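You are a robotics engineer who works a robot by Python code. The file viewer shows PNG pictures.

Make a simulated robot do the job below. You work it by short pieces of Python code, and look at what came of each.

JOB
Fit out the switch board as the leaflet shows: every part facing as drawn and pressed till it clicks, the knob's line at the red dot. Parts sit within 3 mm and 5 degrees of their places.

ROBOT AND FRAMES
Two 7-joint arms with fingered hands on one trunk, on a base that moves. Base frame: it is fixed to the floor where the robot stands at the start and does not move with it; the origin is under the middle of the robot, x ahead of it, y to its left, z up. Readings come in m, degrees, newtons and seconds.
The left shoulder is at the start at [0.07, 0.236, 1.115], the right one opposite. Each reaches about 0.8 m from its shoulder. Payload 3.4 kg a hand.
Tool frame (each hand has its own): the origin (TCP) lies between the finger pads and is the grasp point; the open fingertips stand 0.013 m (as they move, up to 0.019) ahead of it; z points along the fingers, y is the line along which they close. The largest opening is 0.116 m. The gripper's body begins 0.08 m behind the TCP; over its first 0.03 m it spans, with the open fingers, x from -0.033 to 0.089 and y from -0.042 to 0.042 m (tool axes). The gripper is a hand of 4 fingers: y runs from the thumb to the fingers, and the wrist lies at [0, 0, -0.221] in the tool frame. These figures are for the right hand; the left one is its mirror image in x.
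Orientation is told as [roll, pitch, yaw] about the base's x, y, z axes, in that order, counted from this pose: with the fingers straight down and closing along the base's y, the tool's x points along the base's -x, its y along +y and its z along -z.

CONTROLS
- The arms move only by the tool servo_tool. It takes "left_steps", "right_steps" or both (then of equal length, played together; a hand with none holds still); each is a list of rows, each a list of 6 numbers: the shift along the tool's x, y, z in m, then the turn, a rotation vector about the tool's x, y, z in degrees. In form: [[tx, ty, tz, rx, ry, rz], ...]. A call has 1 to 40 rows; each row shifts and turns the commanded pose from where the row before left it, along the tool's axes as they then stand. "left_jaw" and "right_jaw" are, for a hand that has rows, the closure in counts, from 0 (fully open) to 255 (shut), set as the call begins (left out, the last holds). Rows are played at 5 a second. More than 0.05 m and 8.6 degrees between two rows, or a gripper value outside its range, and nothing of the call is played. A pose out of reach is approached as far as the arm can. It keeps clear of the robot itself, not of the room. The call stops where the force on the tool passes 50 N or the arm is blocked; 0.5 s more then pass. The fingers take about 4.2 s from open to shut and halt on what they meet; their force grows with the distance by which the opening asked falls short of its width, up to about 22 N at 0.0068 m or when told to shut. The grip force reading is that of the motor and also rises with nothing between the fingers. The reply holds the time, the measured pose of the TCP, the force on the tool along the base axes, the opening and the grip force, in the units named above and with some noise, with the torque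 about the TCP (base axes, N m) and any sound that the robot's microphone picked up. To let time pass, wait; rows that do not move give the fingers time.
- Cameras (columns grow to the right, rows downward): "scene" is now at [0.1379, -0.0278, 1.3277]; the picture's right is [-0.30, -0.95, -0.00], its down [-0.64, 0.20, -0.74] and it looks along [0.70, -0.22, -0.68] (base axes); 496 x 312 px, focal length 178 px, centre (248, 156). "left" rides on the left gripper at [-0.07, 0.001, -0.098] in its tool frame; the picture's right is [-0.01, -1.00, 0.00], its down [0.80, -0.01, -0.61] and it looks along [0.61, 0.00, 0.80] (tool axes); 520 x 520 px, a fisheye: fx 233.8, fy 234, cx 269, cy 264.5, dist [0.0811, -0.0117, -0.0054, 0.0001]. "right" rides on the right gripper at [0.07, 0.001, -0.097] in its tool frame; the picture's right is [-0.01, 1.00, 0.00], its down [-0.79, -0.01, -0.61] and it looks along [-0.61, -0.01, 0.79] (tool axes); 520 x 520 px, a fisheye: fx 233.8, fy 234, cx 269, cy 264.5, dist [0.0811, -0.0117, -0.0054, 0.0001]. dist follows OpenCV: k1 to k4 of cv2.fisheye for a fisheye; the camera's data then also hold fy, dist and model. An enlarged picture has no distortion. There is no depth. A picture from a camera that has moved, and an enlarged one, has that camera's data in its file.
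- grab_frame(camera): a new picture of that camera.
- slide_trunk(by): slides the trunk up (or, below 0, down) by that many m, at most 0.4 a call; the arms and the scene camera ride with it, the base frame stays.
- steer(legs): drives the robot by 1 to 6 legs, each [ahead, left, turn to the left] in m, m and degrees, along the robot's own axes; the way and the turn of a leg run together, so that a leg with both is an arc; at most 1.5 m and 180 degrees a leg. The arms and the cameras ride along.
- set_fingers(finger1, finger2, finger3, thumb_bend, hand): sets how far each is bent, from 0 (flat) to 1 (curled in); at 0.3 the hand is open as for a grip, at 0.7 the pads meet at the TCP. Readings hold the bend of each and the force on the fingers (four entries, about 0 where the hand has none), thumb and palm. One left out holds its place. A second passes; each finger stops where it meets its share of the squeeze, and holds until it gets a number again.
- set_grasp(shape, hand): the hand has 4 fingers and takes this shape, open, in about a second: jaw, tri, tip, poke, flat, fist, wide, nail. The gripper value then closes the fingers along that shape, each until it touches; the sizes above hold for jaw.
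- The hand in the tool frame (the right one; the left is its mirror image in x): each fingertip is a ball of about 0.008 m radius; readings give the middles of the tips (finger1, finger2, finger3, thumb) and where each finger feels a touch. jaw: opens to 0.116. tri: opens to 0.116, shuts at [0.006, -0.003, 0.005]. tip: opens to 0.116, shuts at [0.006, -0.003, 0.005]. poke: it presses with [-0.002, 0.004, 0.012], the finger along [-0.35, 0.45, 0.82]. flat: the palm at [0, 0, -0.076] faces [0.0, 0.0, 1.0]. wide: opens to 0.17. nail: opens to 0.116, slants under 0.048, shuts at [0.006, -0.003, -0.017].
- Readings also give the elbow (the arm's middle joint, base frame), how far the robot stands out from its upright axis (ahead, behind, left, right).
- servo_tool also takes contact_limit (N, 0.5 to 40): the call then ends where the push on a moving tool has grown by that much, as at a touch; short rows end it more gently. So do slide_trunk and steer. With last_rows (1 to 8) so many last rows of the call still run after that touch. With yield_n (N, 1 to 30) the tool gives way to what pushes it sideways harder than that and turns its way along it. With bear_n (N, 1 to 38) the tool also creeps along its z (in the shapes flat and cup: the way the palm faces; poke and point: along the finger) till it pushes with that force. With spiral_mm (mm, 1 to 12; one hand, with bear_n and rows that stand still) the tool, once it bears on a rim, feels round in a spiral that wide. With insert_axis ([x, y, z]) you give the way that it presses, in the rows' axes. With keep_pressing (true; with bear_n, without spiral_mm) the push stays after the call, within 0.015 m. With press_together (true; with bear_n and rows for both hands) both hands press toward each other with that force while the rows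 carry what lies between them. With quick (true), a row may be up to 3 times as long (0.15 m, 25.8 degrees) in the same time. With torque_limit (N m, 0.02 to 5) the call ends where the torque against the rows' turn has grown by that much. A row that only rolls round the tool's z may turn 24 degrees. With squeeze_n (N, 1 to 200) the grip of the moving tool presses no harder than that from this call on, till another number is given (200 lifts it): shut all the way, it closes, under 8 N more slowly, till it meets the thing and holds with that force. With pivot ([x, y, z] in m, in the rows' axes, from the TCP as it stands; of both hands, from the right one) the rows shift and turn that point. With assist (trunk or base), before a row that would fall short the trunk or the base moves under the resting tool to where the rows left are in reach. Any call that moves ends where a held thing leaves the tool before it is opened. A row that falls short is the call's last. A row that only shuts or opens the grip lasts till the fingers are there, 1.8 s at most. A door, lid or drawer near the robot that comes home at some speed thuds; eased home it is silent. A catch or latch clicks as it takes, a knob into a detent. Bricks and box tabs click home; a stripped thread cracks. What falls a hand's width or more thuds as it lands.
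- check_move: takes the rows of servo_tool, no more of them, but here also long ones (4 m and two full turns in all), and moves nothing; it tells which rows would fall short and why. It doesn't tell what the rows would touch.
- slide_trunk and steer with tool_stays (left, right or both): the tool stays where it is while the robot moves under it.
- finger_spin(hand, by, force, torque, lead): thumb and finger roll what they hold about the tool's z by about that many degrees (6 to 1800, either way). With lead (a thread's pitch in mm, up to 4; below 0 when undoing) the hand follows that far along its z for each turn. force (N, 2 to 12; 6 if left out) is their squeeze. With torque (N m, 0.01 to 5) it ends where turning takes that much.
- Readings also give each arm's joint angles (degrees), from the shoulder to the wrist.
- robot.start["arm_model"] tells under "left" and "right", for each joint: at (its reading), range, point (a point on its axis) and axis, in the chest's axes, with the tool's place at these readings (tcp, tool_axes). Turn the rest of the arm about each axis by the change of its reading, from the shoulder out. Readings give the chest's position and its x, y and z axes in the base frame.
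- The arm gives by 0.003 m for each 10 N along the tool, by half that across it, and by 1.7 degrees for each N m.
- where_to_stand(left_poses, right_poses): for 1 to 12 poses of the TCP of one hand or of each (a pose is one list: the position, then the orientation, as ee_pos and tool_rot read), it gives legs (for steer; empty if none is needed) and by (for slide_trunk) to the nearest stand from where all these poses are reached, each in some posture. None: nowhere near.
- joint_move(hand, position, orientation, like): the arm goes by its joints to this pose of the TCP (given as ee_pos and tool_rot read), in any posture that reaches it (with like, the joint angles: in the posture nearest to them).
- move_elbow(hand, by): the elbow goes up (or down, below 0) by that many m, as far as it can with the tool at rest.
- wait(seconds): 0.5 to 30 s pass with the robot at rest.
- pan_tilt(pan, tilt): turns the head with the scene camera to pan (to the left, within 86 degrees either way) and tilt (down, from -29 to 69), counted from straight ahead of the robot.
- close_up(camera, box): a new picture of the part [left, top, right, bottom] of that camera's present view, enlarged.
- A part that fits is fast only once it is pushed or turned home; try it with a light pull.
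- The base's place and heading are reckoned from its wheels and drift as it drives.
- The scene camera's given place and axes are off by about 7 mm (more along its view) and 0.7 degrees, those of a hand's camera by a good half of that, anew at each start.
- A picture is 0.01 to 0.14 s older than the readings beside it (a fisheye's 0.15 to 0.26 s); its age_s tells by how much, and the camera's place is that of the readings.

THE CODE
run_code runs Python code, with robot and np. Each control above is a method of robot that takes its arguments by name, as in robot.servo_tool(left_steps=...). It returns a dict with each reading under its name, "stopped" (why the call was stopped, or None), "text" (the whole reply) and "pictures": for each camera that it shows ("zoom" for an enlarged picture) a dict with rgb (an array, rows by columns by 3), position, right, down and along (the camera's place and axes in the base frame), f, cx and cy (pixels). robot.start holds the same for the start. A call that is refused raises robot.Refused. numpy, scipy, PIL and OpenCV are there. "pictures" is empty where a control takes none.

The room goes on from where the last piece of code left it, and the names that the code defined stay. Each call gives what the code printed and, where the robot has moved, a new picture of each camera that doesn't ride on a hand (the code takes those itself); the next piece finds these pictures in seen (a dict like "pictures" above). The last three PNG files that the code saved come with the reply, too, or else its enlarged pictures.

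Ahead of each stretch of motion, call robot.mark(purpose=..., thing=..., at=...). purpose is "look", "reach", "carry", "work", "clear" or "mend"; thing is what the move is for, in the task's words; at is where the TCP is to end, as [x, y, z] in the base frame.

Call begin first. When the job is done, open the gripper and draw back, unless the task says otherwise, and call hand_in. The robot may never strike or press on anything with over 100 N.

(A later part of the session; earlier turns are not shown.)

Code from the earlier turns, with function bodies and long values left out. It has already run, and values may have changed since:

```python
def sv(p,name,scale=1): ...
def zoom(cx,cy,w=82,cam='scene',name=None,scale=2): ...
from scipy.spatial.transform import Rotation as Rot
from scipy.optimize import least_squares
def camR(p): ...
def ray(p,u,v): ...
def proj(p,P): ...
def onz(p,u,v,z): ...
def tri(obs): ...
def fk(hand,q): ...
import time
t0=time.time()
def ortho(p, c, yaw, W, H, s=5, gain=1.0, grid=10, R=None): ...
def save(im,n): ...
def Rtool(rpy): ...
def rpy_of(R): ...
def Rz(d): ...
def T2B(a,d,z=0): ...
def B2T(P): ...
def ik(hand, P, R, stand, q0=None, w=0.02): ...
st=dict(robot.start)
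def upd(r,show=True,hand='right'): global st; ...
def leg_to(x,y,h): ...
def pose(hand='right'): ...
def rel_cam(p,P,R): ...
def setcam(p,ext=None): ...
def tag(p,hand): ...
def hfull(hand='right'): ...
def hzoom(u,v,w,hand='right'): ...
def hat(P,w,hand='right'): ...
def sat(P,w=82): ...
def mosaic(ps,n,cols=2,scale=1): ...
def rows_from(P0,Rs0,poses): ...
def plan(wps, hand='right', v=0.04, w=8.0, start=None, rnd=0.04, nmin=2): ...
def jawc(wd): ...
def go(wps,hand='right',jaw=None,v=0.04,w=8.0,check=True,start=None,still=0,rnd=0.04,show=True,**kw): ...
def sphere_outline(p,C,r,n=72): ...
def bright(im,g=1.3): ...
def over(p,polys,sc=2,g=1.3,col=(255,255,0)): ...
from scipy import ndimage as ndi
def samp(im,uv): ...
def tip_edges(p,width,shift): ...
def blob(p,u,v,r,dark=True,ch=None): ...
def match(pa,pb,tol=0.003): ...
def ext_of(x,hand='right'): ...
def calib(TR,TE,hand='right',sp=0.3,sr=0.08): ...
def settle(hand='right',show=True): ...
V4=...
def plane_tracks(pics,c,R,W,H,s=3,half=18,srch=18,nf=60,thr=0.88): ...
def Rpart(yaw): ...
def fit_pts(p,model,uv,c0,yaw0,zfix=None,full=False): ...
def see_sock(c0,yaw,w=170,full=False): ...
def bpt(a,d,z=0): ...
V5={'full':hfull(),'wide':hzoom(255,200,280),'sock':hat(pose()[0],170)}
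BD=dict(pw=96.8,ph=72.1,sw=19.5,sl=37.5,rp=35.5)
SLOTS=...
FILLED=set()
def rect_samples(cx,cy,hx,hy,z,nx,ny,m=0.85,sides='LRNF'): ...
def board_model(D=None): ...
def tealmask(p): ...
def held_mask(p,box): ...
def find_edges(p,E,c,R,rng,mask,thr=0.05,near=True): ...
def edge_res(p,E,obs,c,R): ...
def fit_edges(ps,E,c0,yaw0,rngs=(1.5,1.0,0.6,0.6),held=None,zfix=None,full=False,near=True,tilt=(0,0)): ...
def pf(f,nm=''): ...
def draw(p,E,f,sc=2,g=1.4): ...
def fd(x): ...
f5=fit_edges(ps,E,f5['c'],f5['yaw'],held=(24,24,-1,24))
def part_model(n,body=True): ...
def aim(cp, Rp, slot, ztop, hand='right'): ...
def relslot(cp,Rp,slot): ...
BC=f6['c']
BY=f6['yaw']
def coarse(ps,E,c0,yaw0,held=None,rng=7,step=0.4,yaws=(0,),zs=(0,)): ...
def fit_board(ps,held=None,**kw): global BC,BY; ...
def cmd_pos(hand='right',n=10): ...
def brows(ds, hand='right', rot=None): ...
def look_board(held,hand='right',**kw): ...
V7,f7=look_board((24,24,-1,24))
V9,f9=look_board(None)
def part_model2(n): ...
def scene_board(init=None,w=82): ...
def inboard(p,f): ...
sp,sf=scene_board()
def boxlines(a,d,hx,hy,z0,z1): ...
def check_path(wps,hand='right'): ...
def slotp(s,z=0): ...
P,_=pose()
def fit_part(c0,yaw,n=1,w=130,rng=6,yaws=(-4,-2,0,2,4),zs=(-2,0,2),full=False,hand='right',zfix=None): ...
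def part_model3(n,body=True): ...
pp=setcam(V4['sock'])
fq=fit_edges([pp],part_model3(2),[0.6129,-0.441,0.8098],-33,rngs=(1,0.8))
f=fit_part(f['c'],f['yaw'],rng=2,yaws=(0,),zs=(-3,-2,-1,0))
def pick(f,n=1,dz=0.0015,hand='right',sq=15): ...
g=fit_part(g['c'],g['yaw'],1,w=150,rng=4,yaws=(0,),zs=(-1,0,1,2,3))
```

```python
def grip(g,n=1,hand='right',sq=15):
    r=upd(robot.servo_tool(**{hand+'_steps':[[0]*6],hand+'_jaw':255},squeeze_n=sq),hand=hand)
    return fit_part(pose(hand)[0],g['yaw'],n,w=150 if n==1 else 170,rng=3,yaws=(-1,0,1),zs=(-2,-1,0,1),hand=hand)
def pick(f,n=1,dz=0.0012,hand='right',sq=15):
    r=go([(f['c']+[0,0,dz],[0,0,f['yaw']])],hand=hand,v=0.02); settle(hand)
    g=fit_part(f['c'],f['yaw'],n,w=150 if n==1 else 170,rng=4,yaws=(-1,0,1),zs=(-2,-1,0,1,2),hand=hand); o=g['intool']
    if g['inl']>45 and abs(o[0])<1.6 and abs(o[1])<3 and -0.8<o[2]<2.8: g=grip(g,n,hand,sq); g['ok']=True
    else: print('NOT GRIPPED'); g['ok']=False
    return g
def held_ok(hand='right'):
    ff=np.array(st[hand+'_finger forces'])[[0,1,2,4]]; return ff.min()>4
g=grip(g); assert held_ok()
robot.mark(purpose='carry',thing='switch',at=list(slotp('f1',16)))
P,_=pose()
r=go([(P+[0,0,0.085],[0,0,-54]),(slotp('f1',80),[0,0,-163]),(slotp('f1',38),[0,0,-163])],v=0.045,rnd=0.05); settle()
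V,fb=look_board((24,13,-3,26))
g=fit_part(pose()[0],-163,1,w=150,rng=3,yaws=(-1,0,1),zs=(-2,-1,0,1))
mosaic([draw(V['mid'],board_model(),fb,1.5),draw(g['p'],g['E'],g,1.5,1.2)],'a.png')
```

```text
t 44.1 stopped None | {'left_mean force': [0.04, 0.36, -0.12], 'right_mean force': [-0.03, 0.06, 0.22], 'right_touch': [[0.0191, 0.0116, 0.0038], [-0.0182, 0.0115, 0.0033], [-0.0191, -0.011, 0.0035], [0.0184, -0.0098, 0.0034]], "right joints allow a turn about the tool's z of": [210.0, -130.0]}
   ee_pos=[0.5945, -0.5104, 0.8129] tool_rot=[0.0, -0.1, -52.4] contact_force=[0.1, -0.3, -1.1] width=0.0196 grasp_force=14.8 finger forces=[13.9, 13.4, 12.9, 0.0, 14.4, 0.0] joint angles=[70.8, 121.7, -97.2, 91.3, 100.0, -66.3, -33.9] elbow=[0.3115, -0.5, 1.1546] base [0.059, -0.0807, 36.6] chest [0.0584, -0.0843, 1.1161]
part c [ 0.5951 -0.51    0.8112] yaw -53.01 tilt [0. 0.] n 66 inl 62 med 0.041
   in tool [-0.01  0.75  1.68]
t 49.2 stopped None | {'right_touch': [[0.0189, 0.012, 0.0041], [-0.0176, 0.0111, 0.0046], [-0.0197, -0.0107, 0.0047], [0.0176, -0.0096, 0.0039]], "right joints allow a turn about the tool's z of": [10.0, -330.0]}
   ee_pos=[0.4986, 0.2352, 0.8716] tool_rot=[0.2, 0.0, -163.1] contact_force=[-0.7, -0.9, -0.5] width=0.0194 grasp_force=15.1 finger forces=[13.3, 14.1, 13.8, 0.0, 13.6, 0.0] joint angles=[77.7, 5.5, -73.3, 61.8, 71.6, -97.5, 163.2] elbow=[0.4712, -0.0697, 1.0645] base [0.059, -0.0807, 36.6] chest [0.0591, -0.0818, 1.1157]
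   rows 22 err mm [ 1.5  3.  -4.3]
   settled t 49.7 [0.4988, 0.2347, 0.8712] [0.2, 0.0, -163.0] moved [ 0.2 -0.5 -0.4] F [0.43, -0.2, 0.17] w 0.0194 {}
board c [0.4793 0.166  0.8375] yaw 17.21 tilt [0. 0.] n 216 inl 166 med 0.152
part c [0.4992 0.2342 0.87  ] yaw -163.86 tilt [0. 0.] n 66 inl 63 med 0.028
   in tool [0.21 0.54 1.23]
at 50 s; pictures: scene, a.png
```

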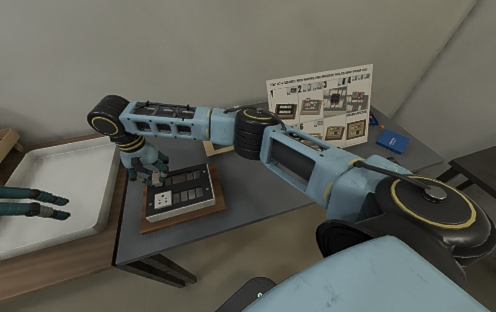

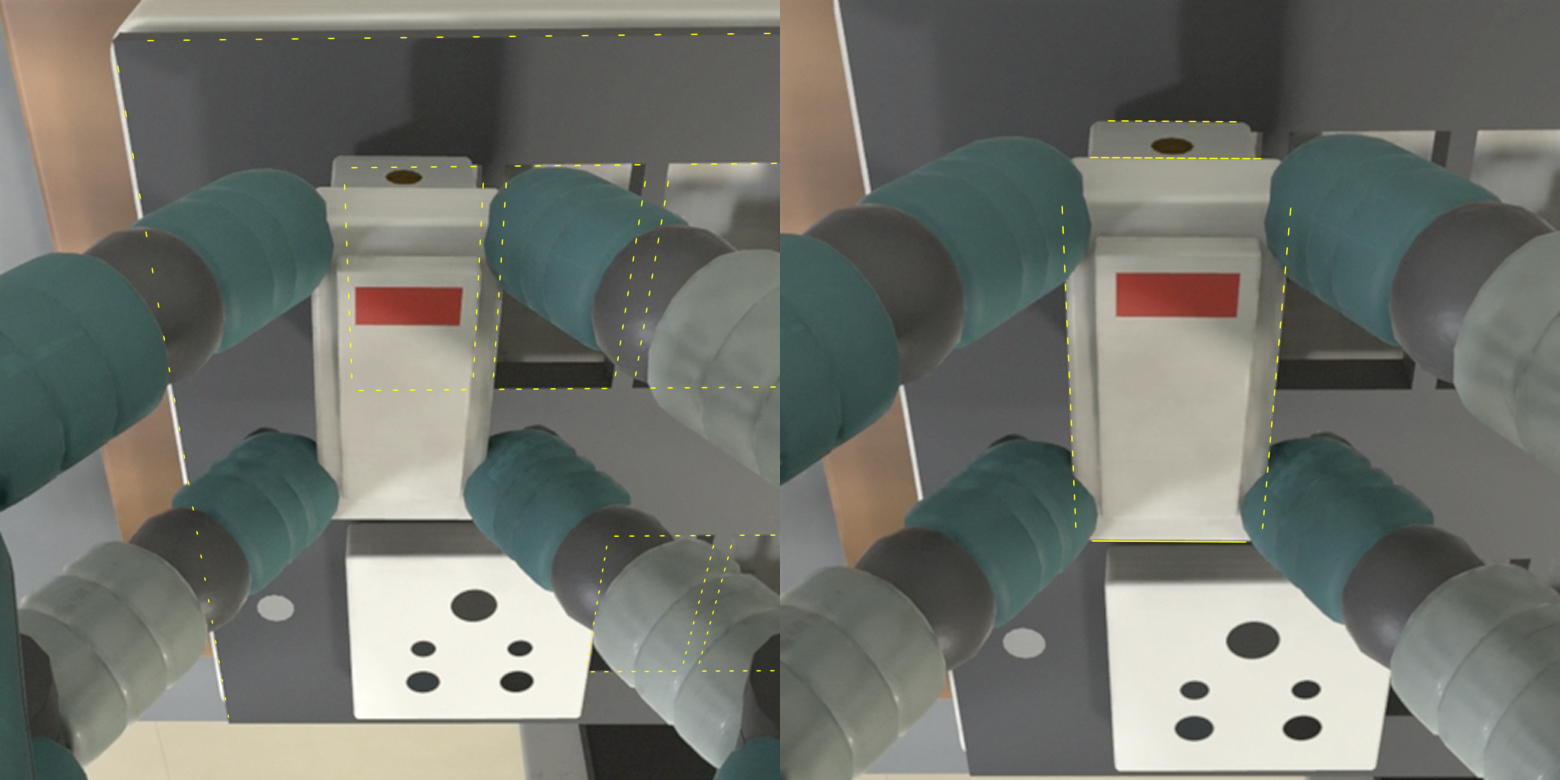

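```python
CAMPOS=[None]
def board_model(D=None):
    D=D or BD; sides='LRF'
    if CAMPOS[0] is not None:
        q=Rpart(BY).T@(CAMPOS[0]-BC)*1000; sides='L'*int(q[0]>-D['pw'])+'R'*int(q[0]<D['pw'])+'N'*int(q[1]>-D['ph'])+'F'*int(q[1]<D['ph'])
    E=[rect_samples(0,0,D['pw'],D['ph'],0,40,24,0.95,sides)]
    for k,(a,row,n) in SLOTS.items():
        if k not in FILLED: E.append(rect_samples(a,row*D['rp'],(D['sw']+23*(n-1))/2,D['sl']/2,0,7*n,12))
    return np.vstack(E)
def fit_board(ps,held=None,**kw):
    global BC,BY
    CAMPOS[0]=np.array(ps[0]['position']); E=board_model(); c,y=coarse(ps,E,BC,BY,held,**kw); f=fit_edges(ps,E,c,y,held=held,rngs=(1.2,0.8,0.6,0.6)); pf(f,'board'); BC=f['c']; BY=f['yaw']; f['E']=E; return f
def relslot(cp,Rp,slot):
    o=slotp(slot); Rb=Rpart(BY); M=Rb.T@Rp
    if M[0,0]<0: M=M@Rz(180)
    top=Rb.T@(cp-o)*1000; foot=Rb.T@(cp-0.029*Rp[:,2]-o)*1000; rot=Rot.from_matrix(M).as_rotvec(degrees=True)
    print('   part top',top.round(2),'foot',foot.round(2),'rot',rot.round(2)); return foot,rot
def cmd_pose(hand='right'):
    key=hand+' fingertips at the last pose, as now bent (base frame)'; rs=np.random.RandomState(0); D=[];Y=[]
    for d in [(1.5,0,0),(-1.5,0,0),(0,1.5,0),(0,-1.5,0),(0,0,-1.5),(0,0,0.5)]:
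        d=np.array(d)+(rs.rand(3)-0.5)*0.002; c=robot.check_move(**{hand+'_steps':[[*map(float,d),0,0,0]]})
        if key not in c: print(c['text']); return None
        D.append(d+np.mean(st[hand+'_fingertips'],0)); Y.append(np.mean(c[key],0))
    D=np.array(D);Y=np.array(Y); R=Rot.align_vectors(Y-Y.mean(0),D-D.mean(0))[0].as_matrix(); P=Y.mean(0)-R@D.mean(0)
    return P,rpy_of(R),np.abs(Y-P-D@R.T).max()
fb=fit_board(list(V.values()),held=(24,13,-3,26)); ff=fit_edges(list(V.values()),fb['E'],BC,BY,held=(24,13,-3,26),full=True); pf(ff)
foot,rot=relslot(g['c'],g['R'],'f1')
t0=time.time(); print(cmd_pose(),time.time()-t0)
mosaic([draw(p,fb['E'],fb,1.5) for p in V.values()],'a.png')
```

```text
board c [0.4794 0.166  0.8375] yaw 17.12 tilt [0. 0.] n 211 inl 146 med 0.134
 c [0.4792 0.1662 0.8374] yaw 17.22 tilt [-0.04 -0.48] n 212 inl 184 med 0.069
   part top [-1.87  3.58 32.52] foot [-1.87  3.58  3.52] rot [ 0.    0.   -0.98]
Traceback (most recent call last):
  File "code45", line 28, in <module>
    t0=time.time(); print(cmd_pose(),time.time()-t0)
                          ~~~~~~~~^^
  File "code45", line 21, in cmd_pose
    d=np.array(d)+(rs.rand(3)-0.5)*0.002; c=robot.check_move(**{hand+'_steps':[[*map(float,d),0,0,0]]})
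                                            ~~~~~~~~~~~~~~~~^^^^^^^^^^^^^^^^^^^^^^^^^^^^^^^^^^^^^^^^^^^
Refused: 1.5000976270078545 is not a number from -1.5 to 1.5
at 50 s; pictures: none, as the robot has not moved
```

```python
def fit_edges(ps,E,c0,yaw0,rngs=(1.5,1.0,0.6,0.6),held=None,zfix=None,full=False,near=True,tilt=(0,0),tw=(1e-3,1e-3)):
    ps=[setcam(p) if 'hand' in p else p for p in ps]; masks=[tealmask(p)|held_mask(p,held) for p in ps]; x=np.r_[0,0,0,0,tilt].astype(float); c0=np.array(c0,float); W=np.r_[[1e-3]*4,tw]
    def un(x):
        c=c0+x[:3]/1000
        if zfix is not None: c[2]=zfix
        return c,Rpart(yaw0+x[3])@Rot.from_rotvec([*(x[4:6] if full else tilt),0],degrees=True).as_matrix()
    for rng in rngs:
        obs=[find_edges(p,E,*un(x),rng,m,near=near) for p,m in zip(ps,masks)]; fs=max(rng/5,0.15)
        def fun(x):
            r=np.concatenate([edge_res(p,E,o,*un(x)) for p,o in zip(ps,obs)]); return np.r_[np.sign(r)*fs*np.sqrt(np.log1p((r/fs)**2)),x*W]
        s=least_squares(fun,x); x=s.x
    c,R=un(x); res=np.concatenate([edge_res(p,E,o,c,R) for p,o in zip(ps,obs)])
    return dict(c=c,yaw=yaw0+x[3],tilt=x[4:6],R=R,n=len(res),inl=int((np.abs(res)<0.25).sum()),med=float(np.median(np.abs(res))) if len(res) else 9,obs=obs,ps=ps,E=E)
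def part_model3(n,body=True):
    hx=(23*n-1)/2; E=[rect_samples(0,0,hx+0.13,22.5,-0.75,8*n,20,0.9,'LR'),rect_samples(0,0,hx,22.42,-0.34,24,0,0.8,'F'),rect_samples(0,0,hx,22.5,-8.2,16,0,0.75,'N')]
    if body:
        E.append(rect_samples(0,0,hx-1.5,18.4,-28.4,10,0,0.75,'N'))
        E.append([[sg*(hx-1.4),-17.8,z,sg,0,0,0,0,1] for sg in(-1,1) for z in np.linspace(-27,-22,5)])
    return np.vstack(E)
def fit_board(ps,held=None,**kw):
    global BC,BY,BR
    CAMPOS[0]=np.array(ps[0]['position']); E=board_model(); c,y=coarse(ps,E,BC,BY,held,**kw); f=fit_edges(ps,E,c,y,held=held,rngs=(1.2,0.8,0.6,0.6),full=True,tw=(0.5,0.5)); pf(f,'board'); BC=f['c']; BY=f['yaw']; BR=f['R']; return f
def bpt(a,d,z=0): return BC+BR@np.array([a,d,z])/1000
def fit_part(c0,yaw,n=1,w=130,rng=6,yaws=(-4,-2,0,2,4),zs=(-2,0,2),full=False,hand='right',zfix=None):
    p=hat(c0,w,hand); E=part_model3(n); c,y=coarse([p],E[E[:,8]==0],c0,yaw,rng=rng,yaws=yaws,zs=zs)
    f=fit_edges([p],E,c,y,rngs=(1.2,0.8,0.6,0.6),full=full,zfix=zfix,tw=(0.8,0.1)); pf(f,'part'); f['p']=p
    P,R=pose(hand); f['intool']=R.T@(f['c']-P)*1000; print('   in tool',f['intool'].round(2)); return f
def relslot(cp,Rp,slot):
    o=slotp(slot); M=BR.T@Rp
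    if M[0,0]<0: M=M@Rz(180)
    top=BR.T@(cp-o)*1000; foot=BR.T@(cp-0.029*Rp[:,2]-o)*1000; rot=Rot.from_matrix(M).as_rotvec(degrees=True)
    print('   part top',top.round(2),'foot',foot.round(2),'rot',rot.round(2)); return foot,rot
def cmd_pose(hand='right'):
    key=hand+' fingertips at the last pose, as now bent (base frame)'; rs=np.random.RandomState(0); D=[];Y=[]
    for d in [(1.,0,0),(-1.,0,0),(0,1.,0),(0,-1.,0),(0,0,-1.),(0,0,0.5)]:
        d=np.array(d)+(rs.rand(3)-0.5)*0.002; c=robot.check_move(**{hand+'_steps':[[*map(float,d),0,0,0]]})
        if key not in c: print(c['text']); return None
        D.append(d+np.mean(st[hand+'_fingertips'],0)); Y.append(np.mean(c[key],0))
    D=np.array(D);Y=np.array(Y); R=Rot.align_vectors(Y-Y.mean(0),D-D.mean(0))[0].as_matrix(); P=Y.mean(0)-R@D.mean(0)
    return P,rpy_of(R),np.abs(Y-P-D@R.T).max()
def measure(slot,hand='right',pic=True,rng=7,yaws=(0,)):
    n=SLOTS[slot][2]; V,fb=look_board((24,13 if n==1 else 24,-3,26),hand,rng=rng,yaws=yaws)
    g=fit_part(pose(hand)[0],st[hand+'_tool_rot'][2]-0.6,n,w=150 if n==1 else 170,rng=3,yaws=(-1,0,1),zs=(-2,-1,0,1),full=True,hand=hand)
    if pic: mosaic([draw(V['mid'],fb['E'],fb,1.5),draw(g['p'],g['E'],g,1.5,1.2)],'a.png')
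    return relslot(g['c'],g['R'],slot)+(fb,g)
t0=time.time(); print(cmd_pose(),time.time()-t0)
foot,rot,fb,g=measure('f1')
r=upd(robot.servo_tool(right_steps=brows([(-foot[0],-foot[1],2-foot[2])],rot=(0,0,-rot[2])))); settle()
foot,rot,fb,g=measure('f1')
```

```text
(array([0.4996, 0.2341, 0.8742]), array([   0.1099,    0.0324, -163.2048]), np.float64(0.00026098427283227643)) 5.840550184249878
board c [0.4792 0.1662 0.8374] yaw 17.22 tilt [-0.04 -0.47] n 213 inl 187 med 0.074
part c [0.4993 0.2342 0.8701] yaw -164.05 tilt [-0.17 -0.21] n 76 inl 71 med 0.033
   in tool [0.3  0.57 1.06]
   part top [-1.28  3.86 33.29] foot [-1.62  3.97  4.29] rot [ 0.21  0.68 -1.28]
t 51.3 stopped None | {'right_touch': [[0.019, 0.0114, 0.0041], [-0.0183, 0.0111, 0.0042], [-0.0186, -0.011, 0.0038], [0.0185, -0.0096, 0.0044]], "right joints allow a turn about the tool's z of": [10.0, -330.0]}
   ee_pos=[0.4976, 0.231, 0.8706] tool_rot=[0.1, 0.0, -162.1] contact_force=[-0.5, 0.4, -0.2] width=0.0194 grasp_force=15.3 finger forces=[13.3, 14.3, 13.9, 0.1, 13.7, 0.0] joint angles=[77.0, 6.6, -73.3, 63.9, 71.5, -97.5, 163.0] elbow=[0.4697, -0.0733, 1.0618] base [0.059, -0.0807, 36.6] chest [0.0592, -0.0821, 1.1157]
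   settled t 51.8 [0.4976, 0.2312, 0.8704] [0.1, 0.0, -162.0] moved [ 0.   0.2 -0.2] F [0.21, 0.33, 0.59] w 0.0194 {}
board c [0.48   0.1666 0.8391] yaw 17.20 tilt [-0.   -0.31] n 213 inl 192 med 0.064
part c [0.498  0.2307 0.8692] yaw -163.27 tilt [-0.16 -0.86] n 76 inl 68 med 0.043
   in tool [0.23 0.56 1.18]
   part top [ 1.72  0.72 30.46] foot [1.13 0.81 1.47] rot [ 0.17  1.17 -0.47]
at 52 s; pictures: scene, a.png
```

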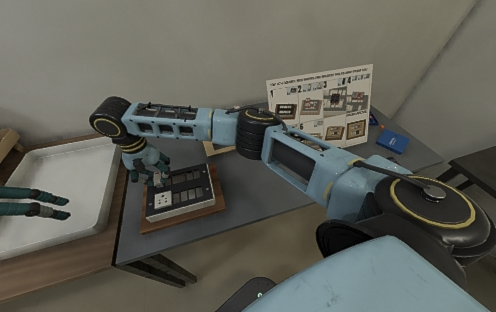

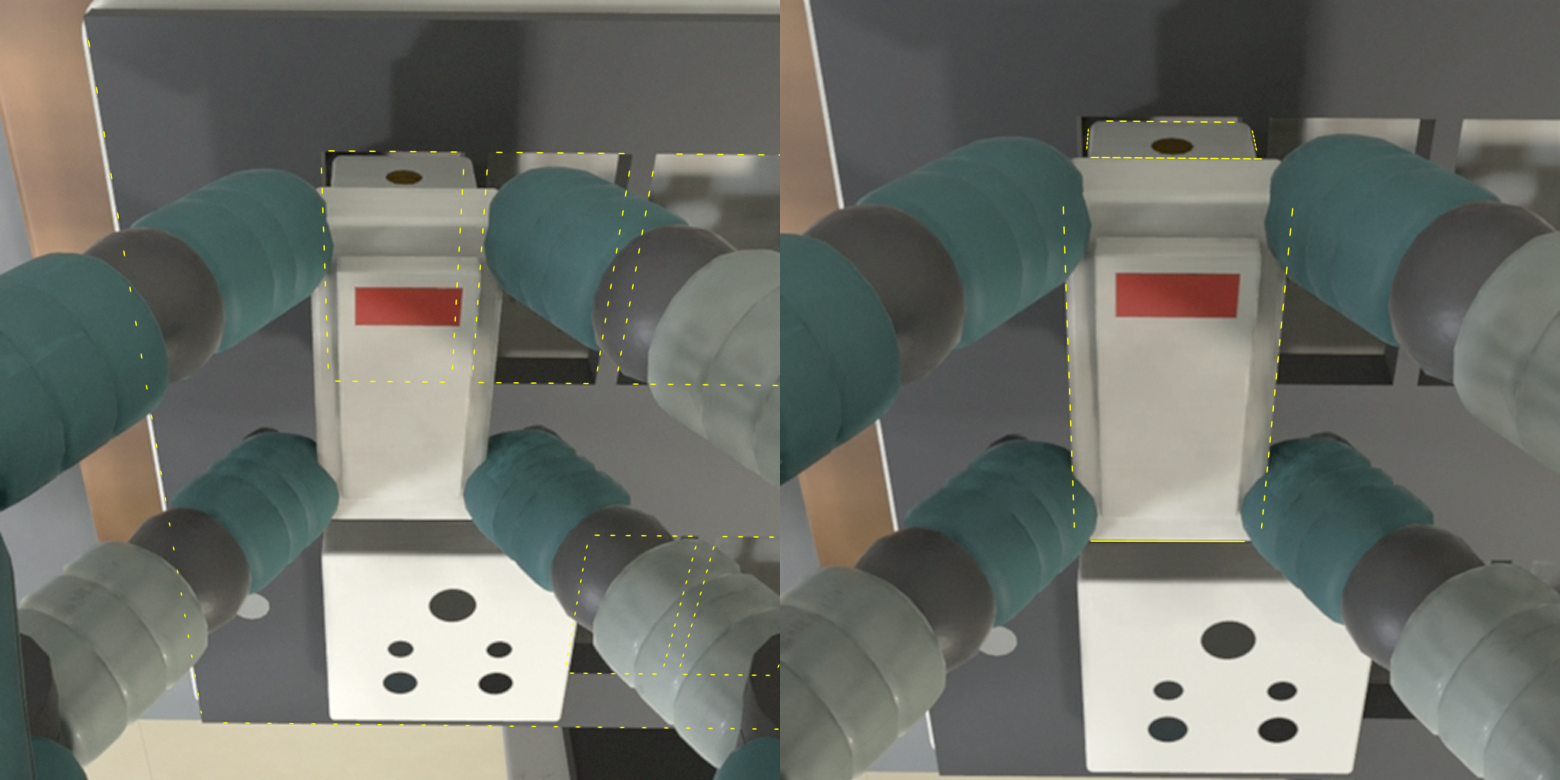

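```python
def trim(slot,foot,rot,hand='right',h=1.8,tries=3):
    for i in range(tries):
        if abs(foot[0])<0.5 and abs(foot[1])<0.6 and abs(rot[2])<0.7 and foot[2]<5: return foot,rot,True
        k=1.0 if np.hypot(*foot[:2])>2 else 0.85
        upd(robot.servo_tool(**{hand+'_steps':brows([(-k*foot[0],-k*foot[1],min(0,h-foot[2]))],hand,rot=(0,0,-rot[2]))}),False); settle(hand)
        foot,rot,fb,g=measure(slot,hand)
    return foot,rot,abs(foot[0])<0.7 and abs(foot[1])<0.8
def lower(slot,foot,depth,hand='right',lim=4):
    L=foot[2]+depth-4.1; n=max(1,int(np.ceil(L/2.5)))
    r=upd(robot.servo_tool(**{hand+'_steps':brows([(-0.7*foot[0],-0.7*foot[1],-0.6),(0,0,-1.5),(0,0,-2)]+[(0,0,-L/n)]*n,hand)},contact_limit=lim),hand=hand); settle(hand)
    return measure(slot,hand)
foot,rot,ok=trim('f1',foot,rot)
if ok: foot,rot,fb,g=lower('f1',foot,14)
```

```text
settled t 52.9 [0.4959, 0.2316, 0.8711] [0.2, -0.1, -161.6] moved [-0.3  0.3  0.2] F [-0.05, -0.02, -0.21] w 0.0187 {}
board c [0.4791 0.1663 0.8395] yaw 17.09 tilt [-0.08 -0.35] n 221 inl 198 med 0.070
part c [0.496  0.232  0.8698] yaw -162.91 tilt [-0.03  1.47] n 75 inl 71 med 0.026
   in tool [ 0.18 -0.37  1.3 ]
   part top [-0.17 -0.02 30.75] foot [0.4  0.03 1.76] rot [ 0.11 -1.12  0.  ]
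t 54.4 stopped stopped in row 5 (right hand): the force on the tool changed by as much as was asked; the commanded pose now lies on the row's line, as far along as the tool got | {'right_touch': [[0.0182, 0.0106, 0.0042], [-0.0186, 0.0108, 0.0041], [-0.0189, -0.0121, 0.0042], [0.0177, -0.0111, 0.0045]], "right joints allow a turn about the tool's z of": [10.0, -330.0], 'stopped in row 5 (right hand)': "the force on the tool changed by as much as was asked; the commanded pose now lies on the row's line, as far along as the tool got"}
   ee_pos=[0.496, 0.2328, 0.8684] tool_rot=[0.2, -0.1, -161.7] contact_force=[1.1, 0.4, 0.3] width=0.0186 grasp_force=14.3 finger forces=[13.3, 13.4, 13.5, 0.0, 13.1, 0.1] joint angles=[77.0, 6.0, -73.3, 63.2, 71.3, -97.5, 162.4] elbow=[0.4687, -0.0738, 1.0617] base [0.0591, -0.0807, 36.6] chest [0.0595, -0.0819, 1.1156]
   settled t 54.9 [0.496, 0.2328, 0.8685] [0.2, 0.0, -161.7] moved [0.  0.  0.1] F [0.63, 0.46, 0.2] w 0.0186 {}
board c [0.4794 0.1673 0.8385] yaw 16.93 tilt [ 0.24 -0.29] n 211 inl 183 med 0.085
part c [0.4961 0.2332 0.8671] yaw -162.88 tilt [-0.2   1.82] n 75 inl 73 med 0.038
   in tool [ 0.24 -0.34  1.39]
   part top [-0.55 -0.07 28.74] foot [ 0.23 -0.09 -0.25] rot [-0.04 -1.53  0.19]
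at 55 s; pictures: scene, a.png
```

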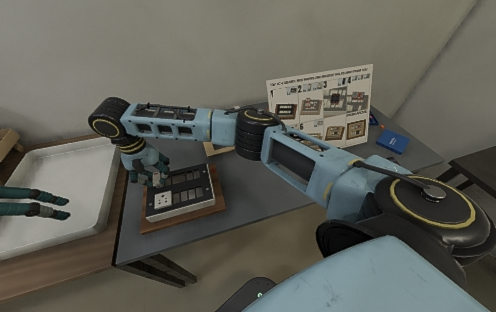

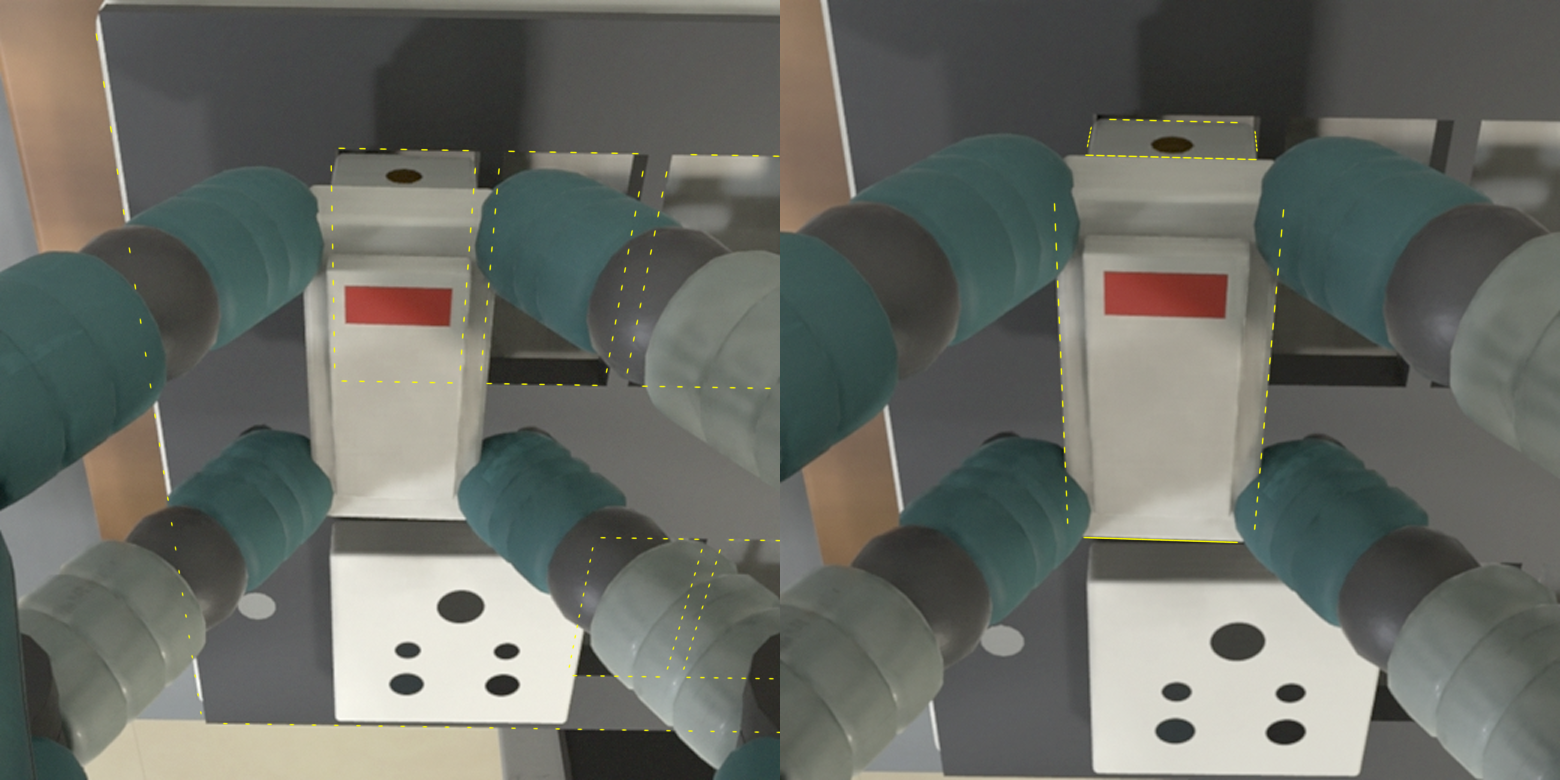

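```python
p=hat(slotp('f1')+BR@[0,0.019,0],60); save(over(p,[],2,1.8),'a.png')
SOFF=sf['c']-np.array([0.4801,0.1669,0.8379])
q=sat(slotp('f1')+SOFF+BR@[0,-0.015,0.005],30); save(over(q,[],2,1.8),'b.png')
```

```text
at 55 s; pictures: a.png, b.png
```

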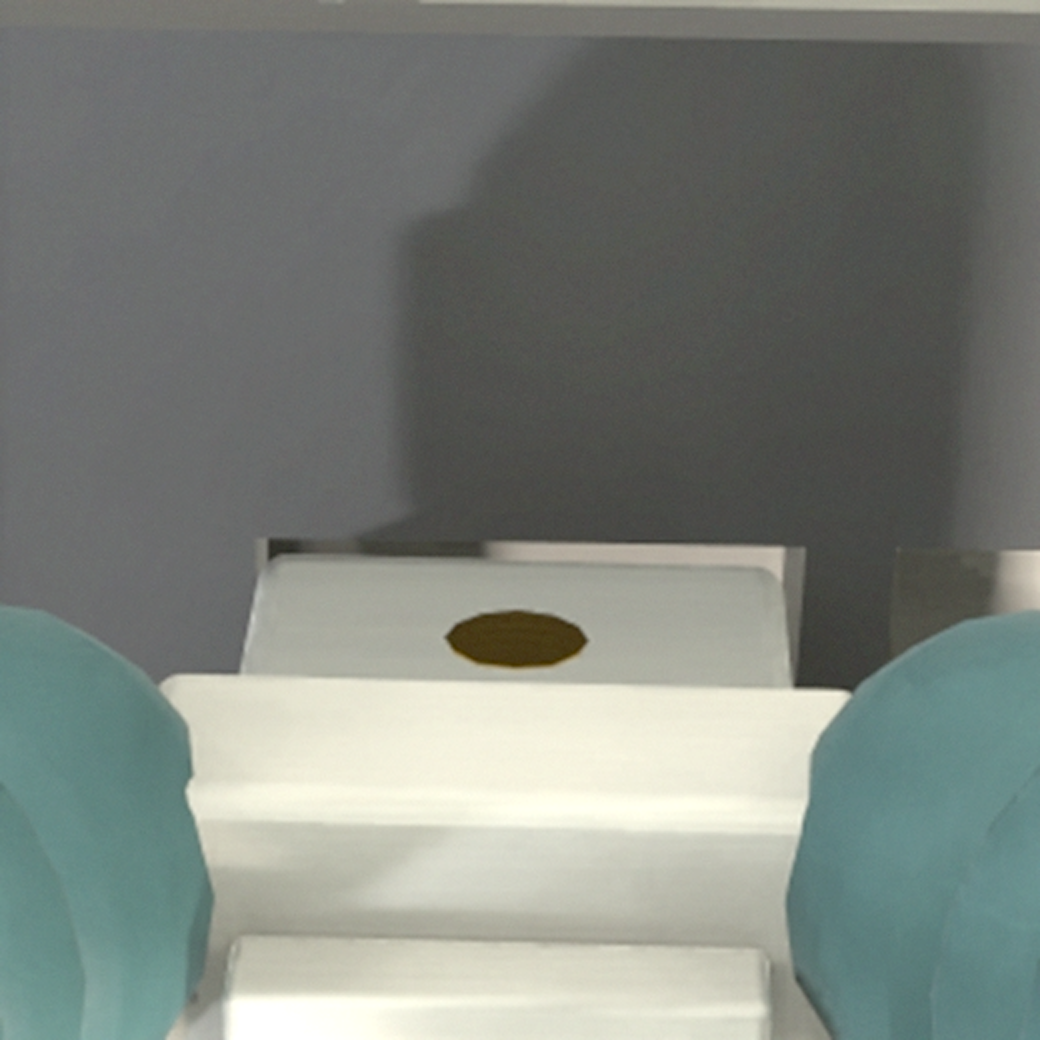

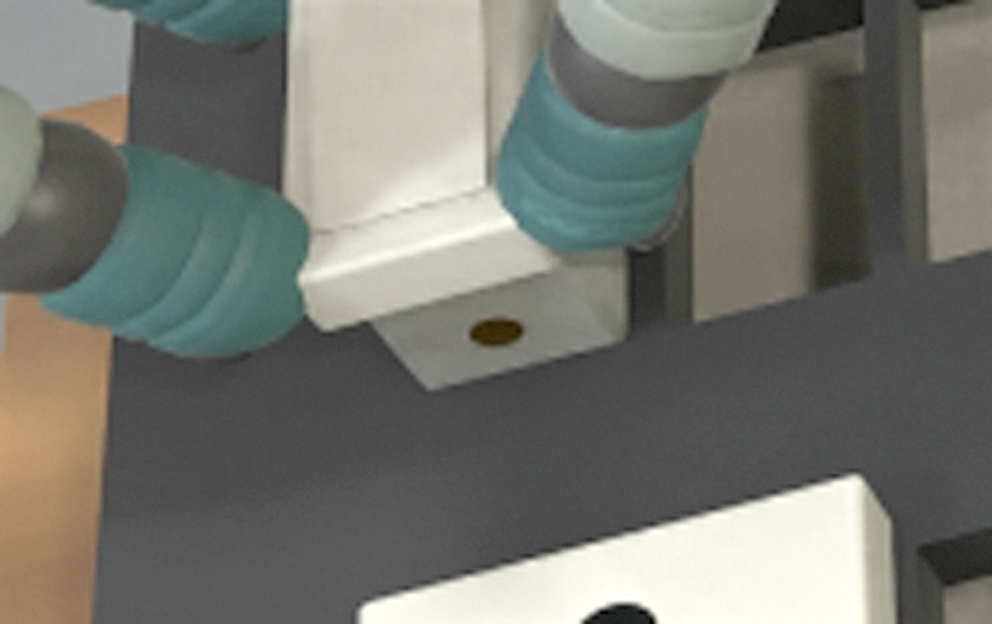

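```python
BD['T']=8.0
def board_model(D=None,q=None):
    D=D or BD
    if q is None: q=Rpart(BY).T@(CAMPOS[0]-BC)*1000
    sides='L'*int(q[0]>-BD['pw'])+'R'*int(q[0]<BD['pw'])+'N'*int(q[1]>-BD['ph'])+'F'*int(q[1]<BD['ph'])
    E=list(rect_samples(0,0,D['pw'],D['ph'],0,40,24,0.95,sides))
    for k,(a,row,n) in SLOTS.items():
        if k in FILLED: continue
        for e,e0 in zip(*[rect_samples(a,row*d['rp'],(d['sw']+23*(n-1))/2,d['sl']/2,0,7*n,12) for d in (D,BD)]):
            sep=((e0[:3]-q)@e0[3:6])*8/(q[2]+8)
            if sep<=0 or sep>1.5: E.append(e)
            if sep>0:
                b=e.copy(); b[2]=-D['T']; t=e0[:2]+(q[:2]-e0[:2])*8/(q[2]+8)
                if abs(t[0]-a)<(BD['sw']+23*(n-1))/2 and abs(t[1]-row*BD['rp'])<BD['sl']/2-0.5: E.append(b)
    return np.array(E)
V,fb=look_board((24,13,-3,26)); 
def fit_dims(fbs):
    keys=list(BD)
    def fd(x):
        out=[]
        for i,f in enumerate(fbs):
            y=x[6+6*i:12+6*i]; E_=board_model(dict(zip(keys,x[:6])),f['q']); c=f['c']+y[:3]/1000; R=f['R']@Rot.from_rotvec(y[3:6],degrees=True).as_matrix()
            out+=[edge_res(p,E_,o,c,R) for p,o in zip(f['ps'],f['obs'])]
        return np.concatenate(out)
    s=least_squares(fd,np.r_[[BD[k] for k in keys],np.zeros(6*len(fbs))],loss='cauchy',f_scale=0.1); print(keys,s.x.round(2),np.median(np.abs(s.fun))); return dict(zip(keys,s.x[:6]))
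fbs=[]
for VV,f0,hd in ((V,fb,(24,13,-3,26)),(V7,f7,(24,24,-1,24)),({k:V5[k] for k in('sock','right','left')},f5,(24,24,-1,24)),(V9,f9,None)):
    ps=list(VV.values()); q=f0['R'].T@(setcam(ps[0])['position']-f0['c'])*1000
    f=fit_edges(ps,board_model(None,q),f0['c'],f0['yaw'],held=hd,rngs=(1.2,0.8,0.6,0.6),full=True,tw=(0.5,0.5)); f['q']=q; pf(f); fbs.append(f)
nd=fit_dims(fbs)
mosaic([draw(p,fb['E'],fb,1.5) for p in V.values()]+[draw(hat(slotp('f1')+BR@[0.01,0.019,0],87),fb['E'],fb,1.5)],'a.png')
```

```text
board c [0.4794 0.1672 0.8385] yaw 16.93 tilt [ 0.28 -0.25] n 269 inl 220 med 0.120
 c [0.4794 0.1672 0.8385] yaw 16.93 tilt [ 0.28 -0.25] n 269 inl 220 med 0.120
 c [0.4806 0.1658 0.8379] yaw 16.82 tilt [-0.09  0.11] n 325 inl 304 med 0.060
 c [0.4798 0.1663 0.8379] yaw 17.12 tilt [-0.03  0.09] n 332 inl 324 med 0.061
 c [0.4801 0.1668 0.8379] yaw 17.08 tilt [0.03 0.08] n 280 inl 267 med 0.048
['pw', 'ph', 'sw', 'sl', 'rp', 'T'] [96.87 71.64 19.74 38.06 35.29  7.92  0.07 -0.03  0.02 -0.15  0.04  0.   -0.05 -0.07 -0.01  0.16  0.03  0.02 -0.08 -0.03  0.07  0.16  0.08  0.05
 -0.06 -0.06  0.01  0.12  0.06  0.02] 0.042735552815468286
at 55 s; pictures: a.png
```

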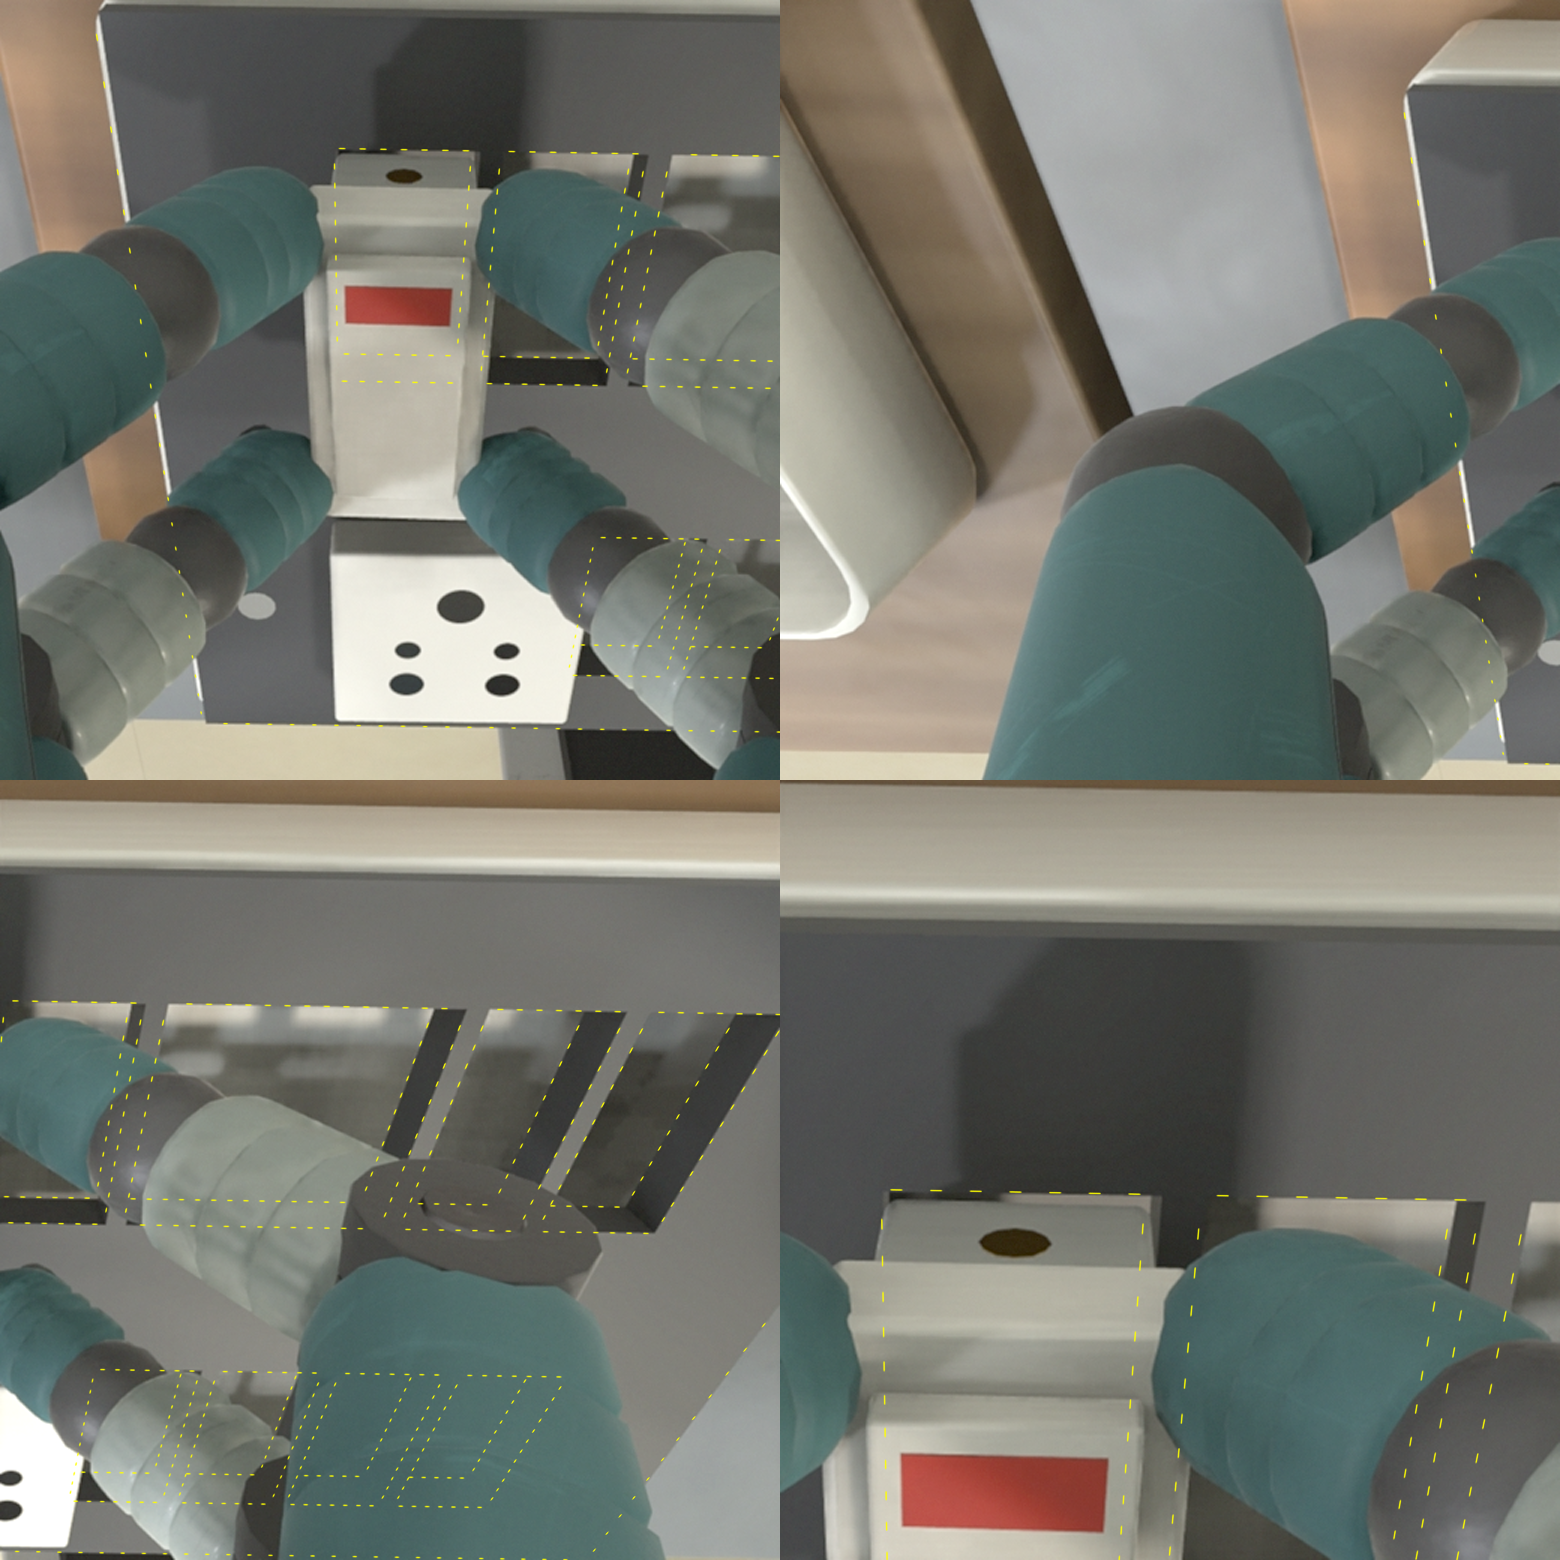

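```python
BD.update(pw=96.85,ph=71.7,sw=19.74,sl=38.05,rp=35.3,T=7.95)
def find_edges(p,E,c,R,rng,mask,thr=0.05,near=True):
    g=ndi.gaussian_filter(p['rgb'].astype(float).mean(2),0.8)
    s=np.linspace(-rng,rng,41); out=[]; H,W=g.shape
    for i,e in enumerate(E):
        pts=e[:3]+s[:,None,None]*e[3:6]+np.array([-0.8,-0.4,0,0.4,0.8])[None,:,None]*e[6:9]
        uv=proj(p,c+pts.reshape(-1,3)@R.T/1000).reshape(41,5,2)
        if uv.min()<2 or uv[...,0].max()>W-2 or uv[...,1].max()>H-2 or mask[uv[...,1].astype(int),uv[...,0].astype(int)].any(): continue
        step=np.linalg.norm(uv[1,2]-uv[0,2]); pr=ndi.gaussian_filter1d(np.log(samp(g,uv).mean(1)+8),max(0.5/step,0.5),mode='nearest'); gr=np.gradient(pr)/step
        outer=e[2]==0 and (abs(abs(e[0])-BD['pw'])<1e-6 or abs(abs(e[1])-BD['ph'])<1e-6)
        gr=np.maximum(gr,0) if outer else np.abs(gr)
        ks=[k for k in range(1,40) if gr[k]>=gr[k-1] and gr[k]>gr[k+1] and gr[k]>thr*0.5 and gr[k]>0.25*gr.max()]
        if not ks: continue
        k=min(ks,key=lambda k:abs(k-20)) if near else max(ks,key=lambda k:gr[k]); d=0.5*(gr[k-1]-gr[k+1])/(gr[k-1]-2*gr[k]+gr[k+1])
        out.append((i,uv[k,2]+d*(uv[k+1,2]-uv[k,2])))
    return out
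def footpic(slot,fb,hand='right'):
    P,R=pose(hand); p=hat(slotp(slot)+R@[0.019*(1 if hand=='right' else -1),0,0],70 if SLOTS[slot][2]==1 else 100,hand); return draw(p,fb['E'],fb,1.5,1.6)
def measure(slot,hand='right',pic=True,rng=7,yaws=(0,)):
    n=SLOTS[slot][2]; V,fb=look_board((24,13 if n==1 else 24,-3,26),hand,rng=rng,yaws=yaws)
    g=fit_part(pose(hand)[0],st[hand+'_tool_rot'][2]-0.6,n,w=150 if n==1 else 170,rng=3,yaws=(-1,0,1),zs=(-2,-1,0,1),full=True,hand=hand)
    if pic: mosaic([draw(V['mid'],fb['E'],fb,1),draw(g['p'],g['E'],g,1,1.2),footpic(slot,fb,hand)],'a.png',3)
    return relslot(g['c'],g['R'],slot)+(fb,g)
foot,rot,fb,g=measure('f1')
```

```text
board c [0.4792 0.1665 0.8378] yaw 17.00 tilt [-0.11 -0.26] n 264 inl 227 med 0.067
part c [0.4961 0.2332 0.8671] yaw -162.91 tilt [-0.19  1.82] n 75 inl 73 med 0.035
   in tool [ 0.25 -0.34  1.36]
   part top [-1.21  0.3  29.65] foot [-0.42  0.46  0.66] rot [ 0.3  -1.56  0.09]
at 55 s; pictures: none, as the robot has not moved
```

```python
r=upd(robot.servo_tool(right_steps=brows([(0.45,-0.1,0.2),(0,0,-0.6),(0,0,-1.5),(0,0,-2)]+[(0,0,-2.6)]*4),contact_limit=4)); settle()
foot,rot,fb,g=measure('f1'); save(footpic('f1',fb),'b.png')
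```

```text
t 56.9 stopped stopped in row 7 (right hand): the force on the tool changed by as much as was asked; the commanded pose now lies on the row's line, as far along as the tool got | {'right_touch': [[0.0193, 0.0108, 0.0032], [-0.0185, 0.0111, 0.0035], [-0.019, -0.0118, 0.0034], [0.0181, -0.0103, 0.0038]], "right joints allow a turn about the tool's z of": [10.0, -330.0], 'stopped in row 7 (right hand)': "the force on the tool changed by as much as was asked; the commanded pose now lies on the row's line, as far along as the tool got"}
   ee_pos=[0.4968, 0.233, 0.863] tool_rot=[0.2, -0.1, -161.7] contact_force=[0.0, 1.7, -0.8] width=0.0199 grasp_force=15.4 finger forces=[14.1, 14.0, 15.1, 0.0, 14.2, 0.0] joint angles=[76.4, 6.3, -73.3, 63.6, 70.9, -97.0, 162.4] elbow=[0.4734, -0.0726, 1.061] base [0.059, -0.0807, 36.6] chest [0.0595, -0.0816, 1.1156]
   settled t 57.4 [0.4966, 0.233, 0.8631] [0.2, 0.0, -161.7] moved [-0.2  0.   0.1] F [0.94, 1.68, -0.96] w 0.0199 {}
board c [0.4798 0.1672 0.838 ] yaw 17.06 tilt [-0.1  -0.26] n 251 inl 209 med 0.085
part c [0.4967 0.2332 0.8616] yaw -162.59 tilt [-0.07  1.29] n 65 inl 64 med 0.031
   in tool [ 0.14 -0.17  1.51]
   part top [-0.52  0.19 23.88] foot [ 0.    0.28 -5.12] rot [ 0.18 -1.04  0.35]
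at 57 s; pictures: scene, b.png
```

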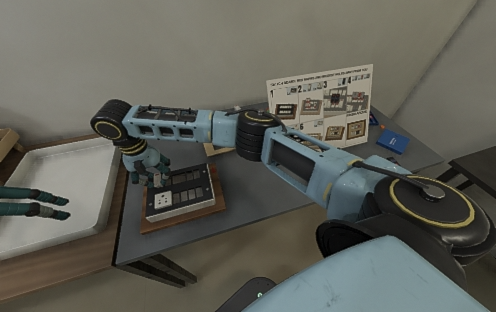

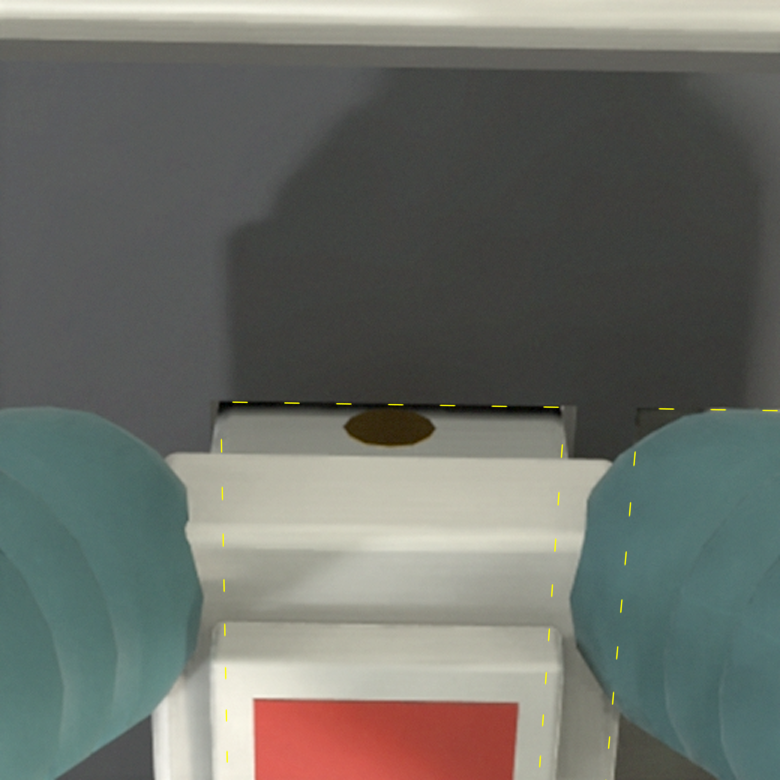

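```python
r=upd(robot.servo_tool(right_steps=brows([(-0.1,0.2,-2)]+[(0,0,-2.4)]*3),contact_limit=10)); settle()
foot,rot,fb,g=measure('f1')
def release_over(slot,top,hand='right',wopen=None,clear=6.5):
    # top: height (mm) of the TCP over the plate now
    n=SLOTS[slot][2]; upd(robot.servo_tool(**{hand+'_steps':[[0]*6],hand+'_jaw':jawc(wopen or (0.028 if n==1 else 0.051))}),hand=hand); settle(hand)
    V,fb=look_board((24,13 if n==1 else 24,-3,12),hand); g=fit_part(slotp(slot,10),st[hand+'_tool_rot'][2]-0.6,n,w=150 if n==1 else 170,rng=1.2,yaws=(0,),zs=(-1,0,1,2,3,4,5,6,8,10,12,14),hand=hand,full=True)
    foot,rot=relslot(g['c'],g['R'],slot); save(draw(g['p'],g['E'],g,1.5,1.2),'r.png'); return foot[2]+29
if foot[2]<-10:
    robot.mark(purpose='work',thing='switch',at=list(slotp('f1',22)))
    top=release_over('f1',0)
```

```text
t 58.6 stopped None | {'right_touch': [[0.0186, 0.0119, 0.0039], [-0.0174, 0.011, 0.0037], [-0.0195, -0.0118, 0.0034], [0.0196, -0.0117, 0.0042]], "right joints allow a turn about the tool's z of": [10.0, -330.0]}
   ee_pos=[0.4966, 0.2329, 0.8578] tool_rot=[0.0, 0.1, -161.5] contact_force=[2.3, 0.9, 4.7] width=0.0197 grasp_force=14.9 finger forces=[14.9, 14.4, 15.4, 0.0, 14.4, 0.1] joint angles=[75.7, 6.2, -73.6, 63.3, 70.3, -96.4, 162.3] elbow=[0.473, -0.0727, 1.057] base [0.0591, -0.0807, 36.6] chest [0.0592, -0.0821, 1.1158]
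   settled t 59.1 [0.4966, 0.2329, 0.8574] [0.0, 0.1, -161.5] moved [ 0.   0.  -0.4] F [2.4, 1.6, 4.72] w 0.0197 {}
board c [0.4799 0.1671 0.8387] yaw 17.30 tilt [-0.05 -0.16] n 245 inl 211 med 0.078
part c [0.4936 0.2321 0.8577] yaw -162.75 tilt [0.46 1.67] n 65 inl 48 med 0.139
   in tool [-3.12 -0.21 -0.35]
   part top [-0.43 -2.98 19.25] foot [ 0.34 -3.19 -9.74] rot [-0.41 -1.52 -0.05]
at 59 s; pictures: scene
```

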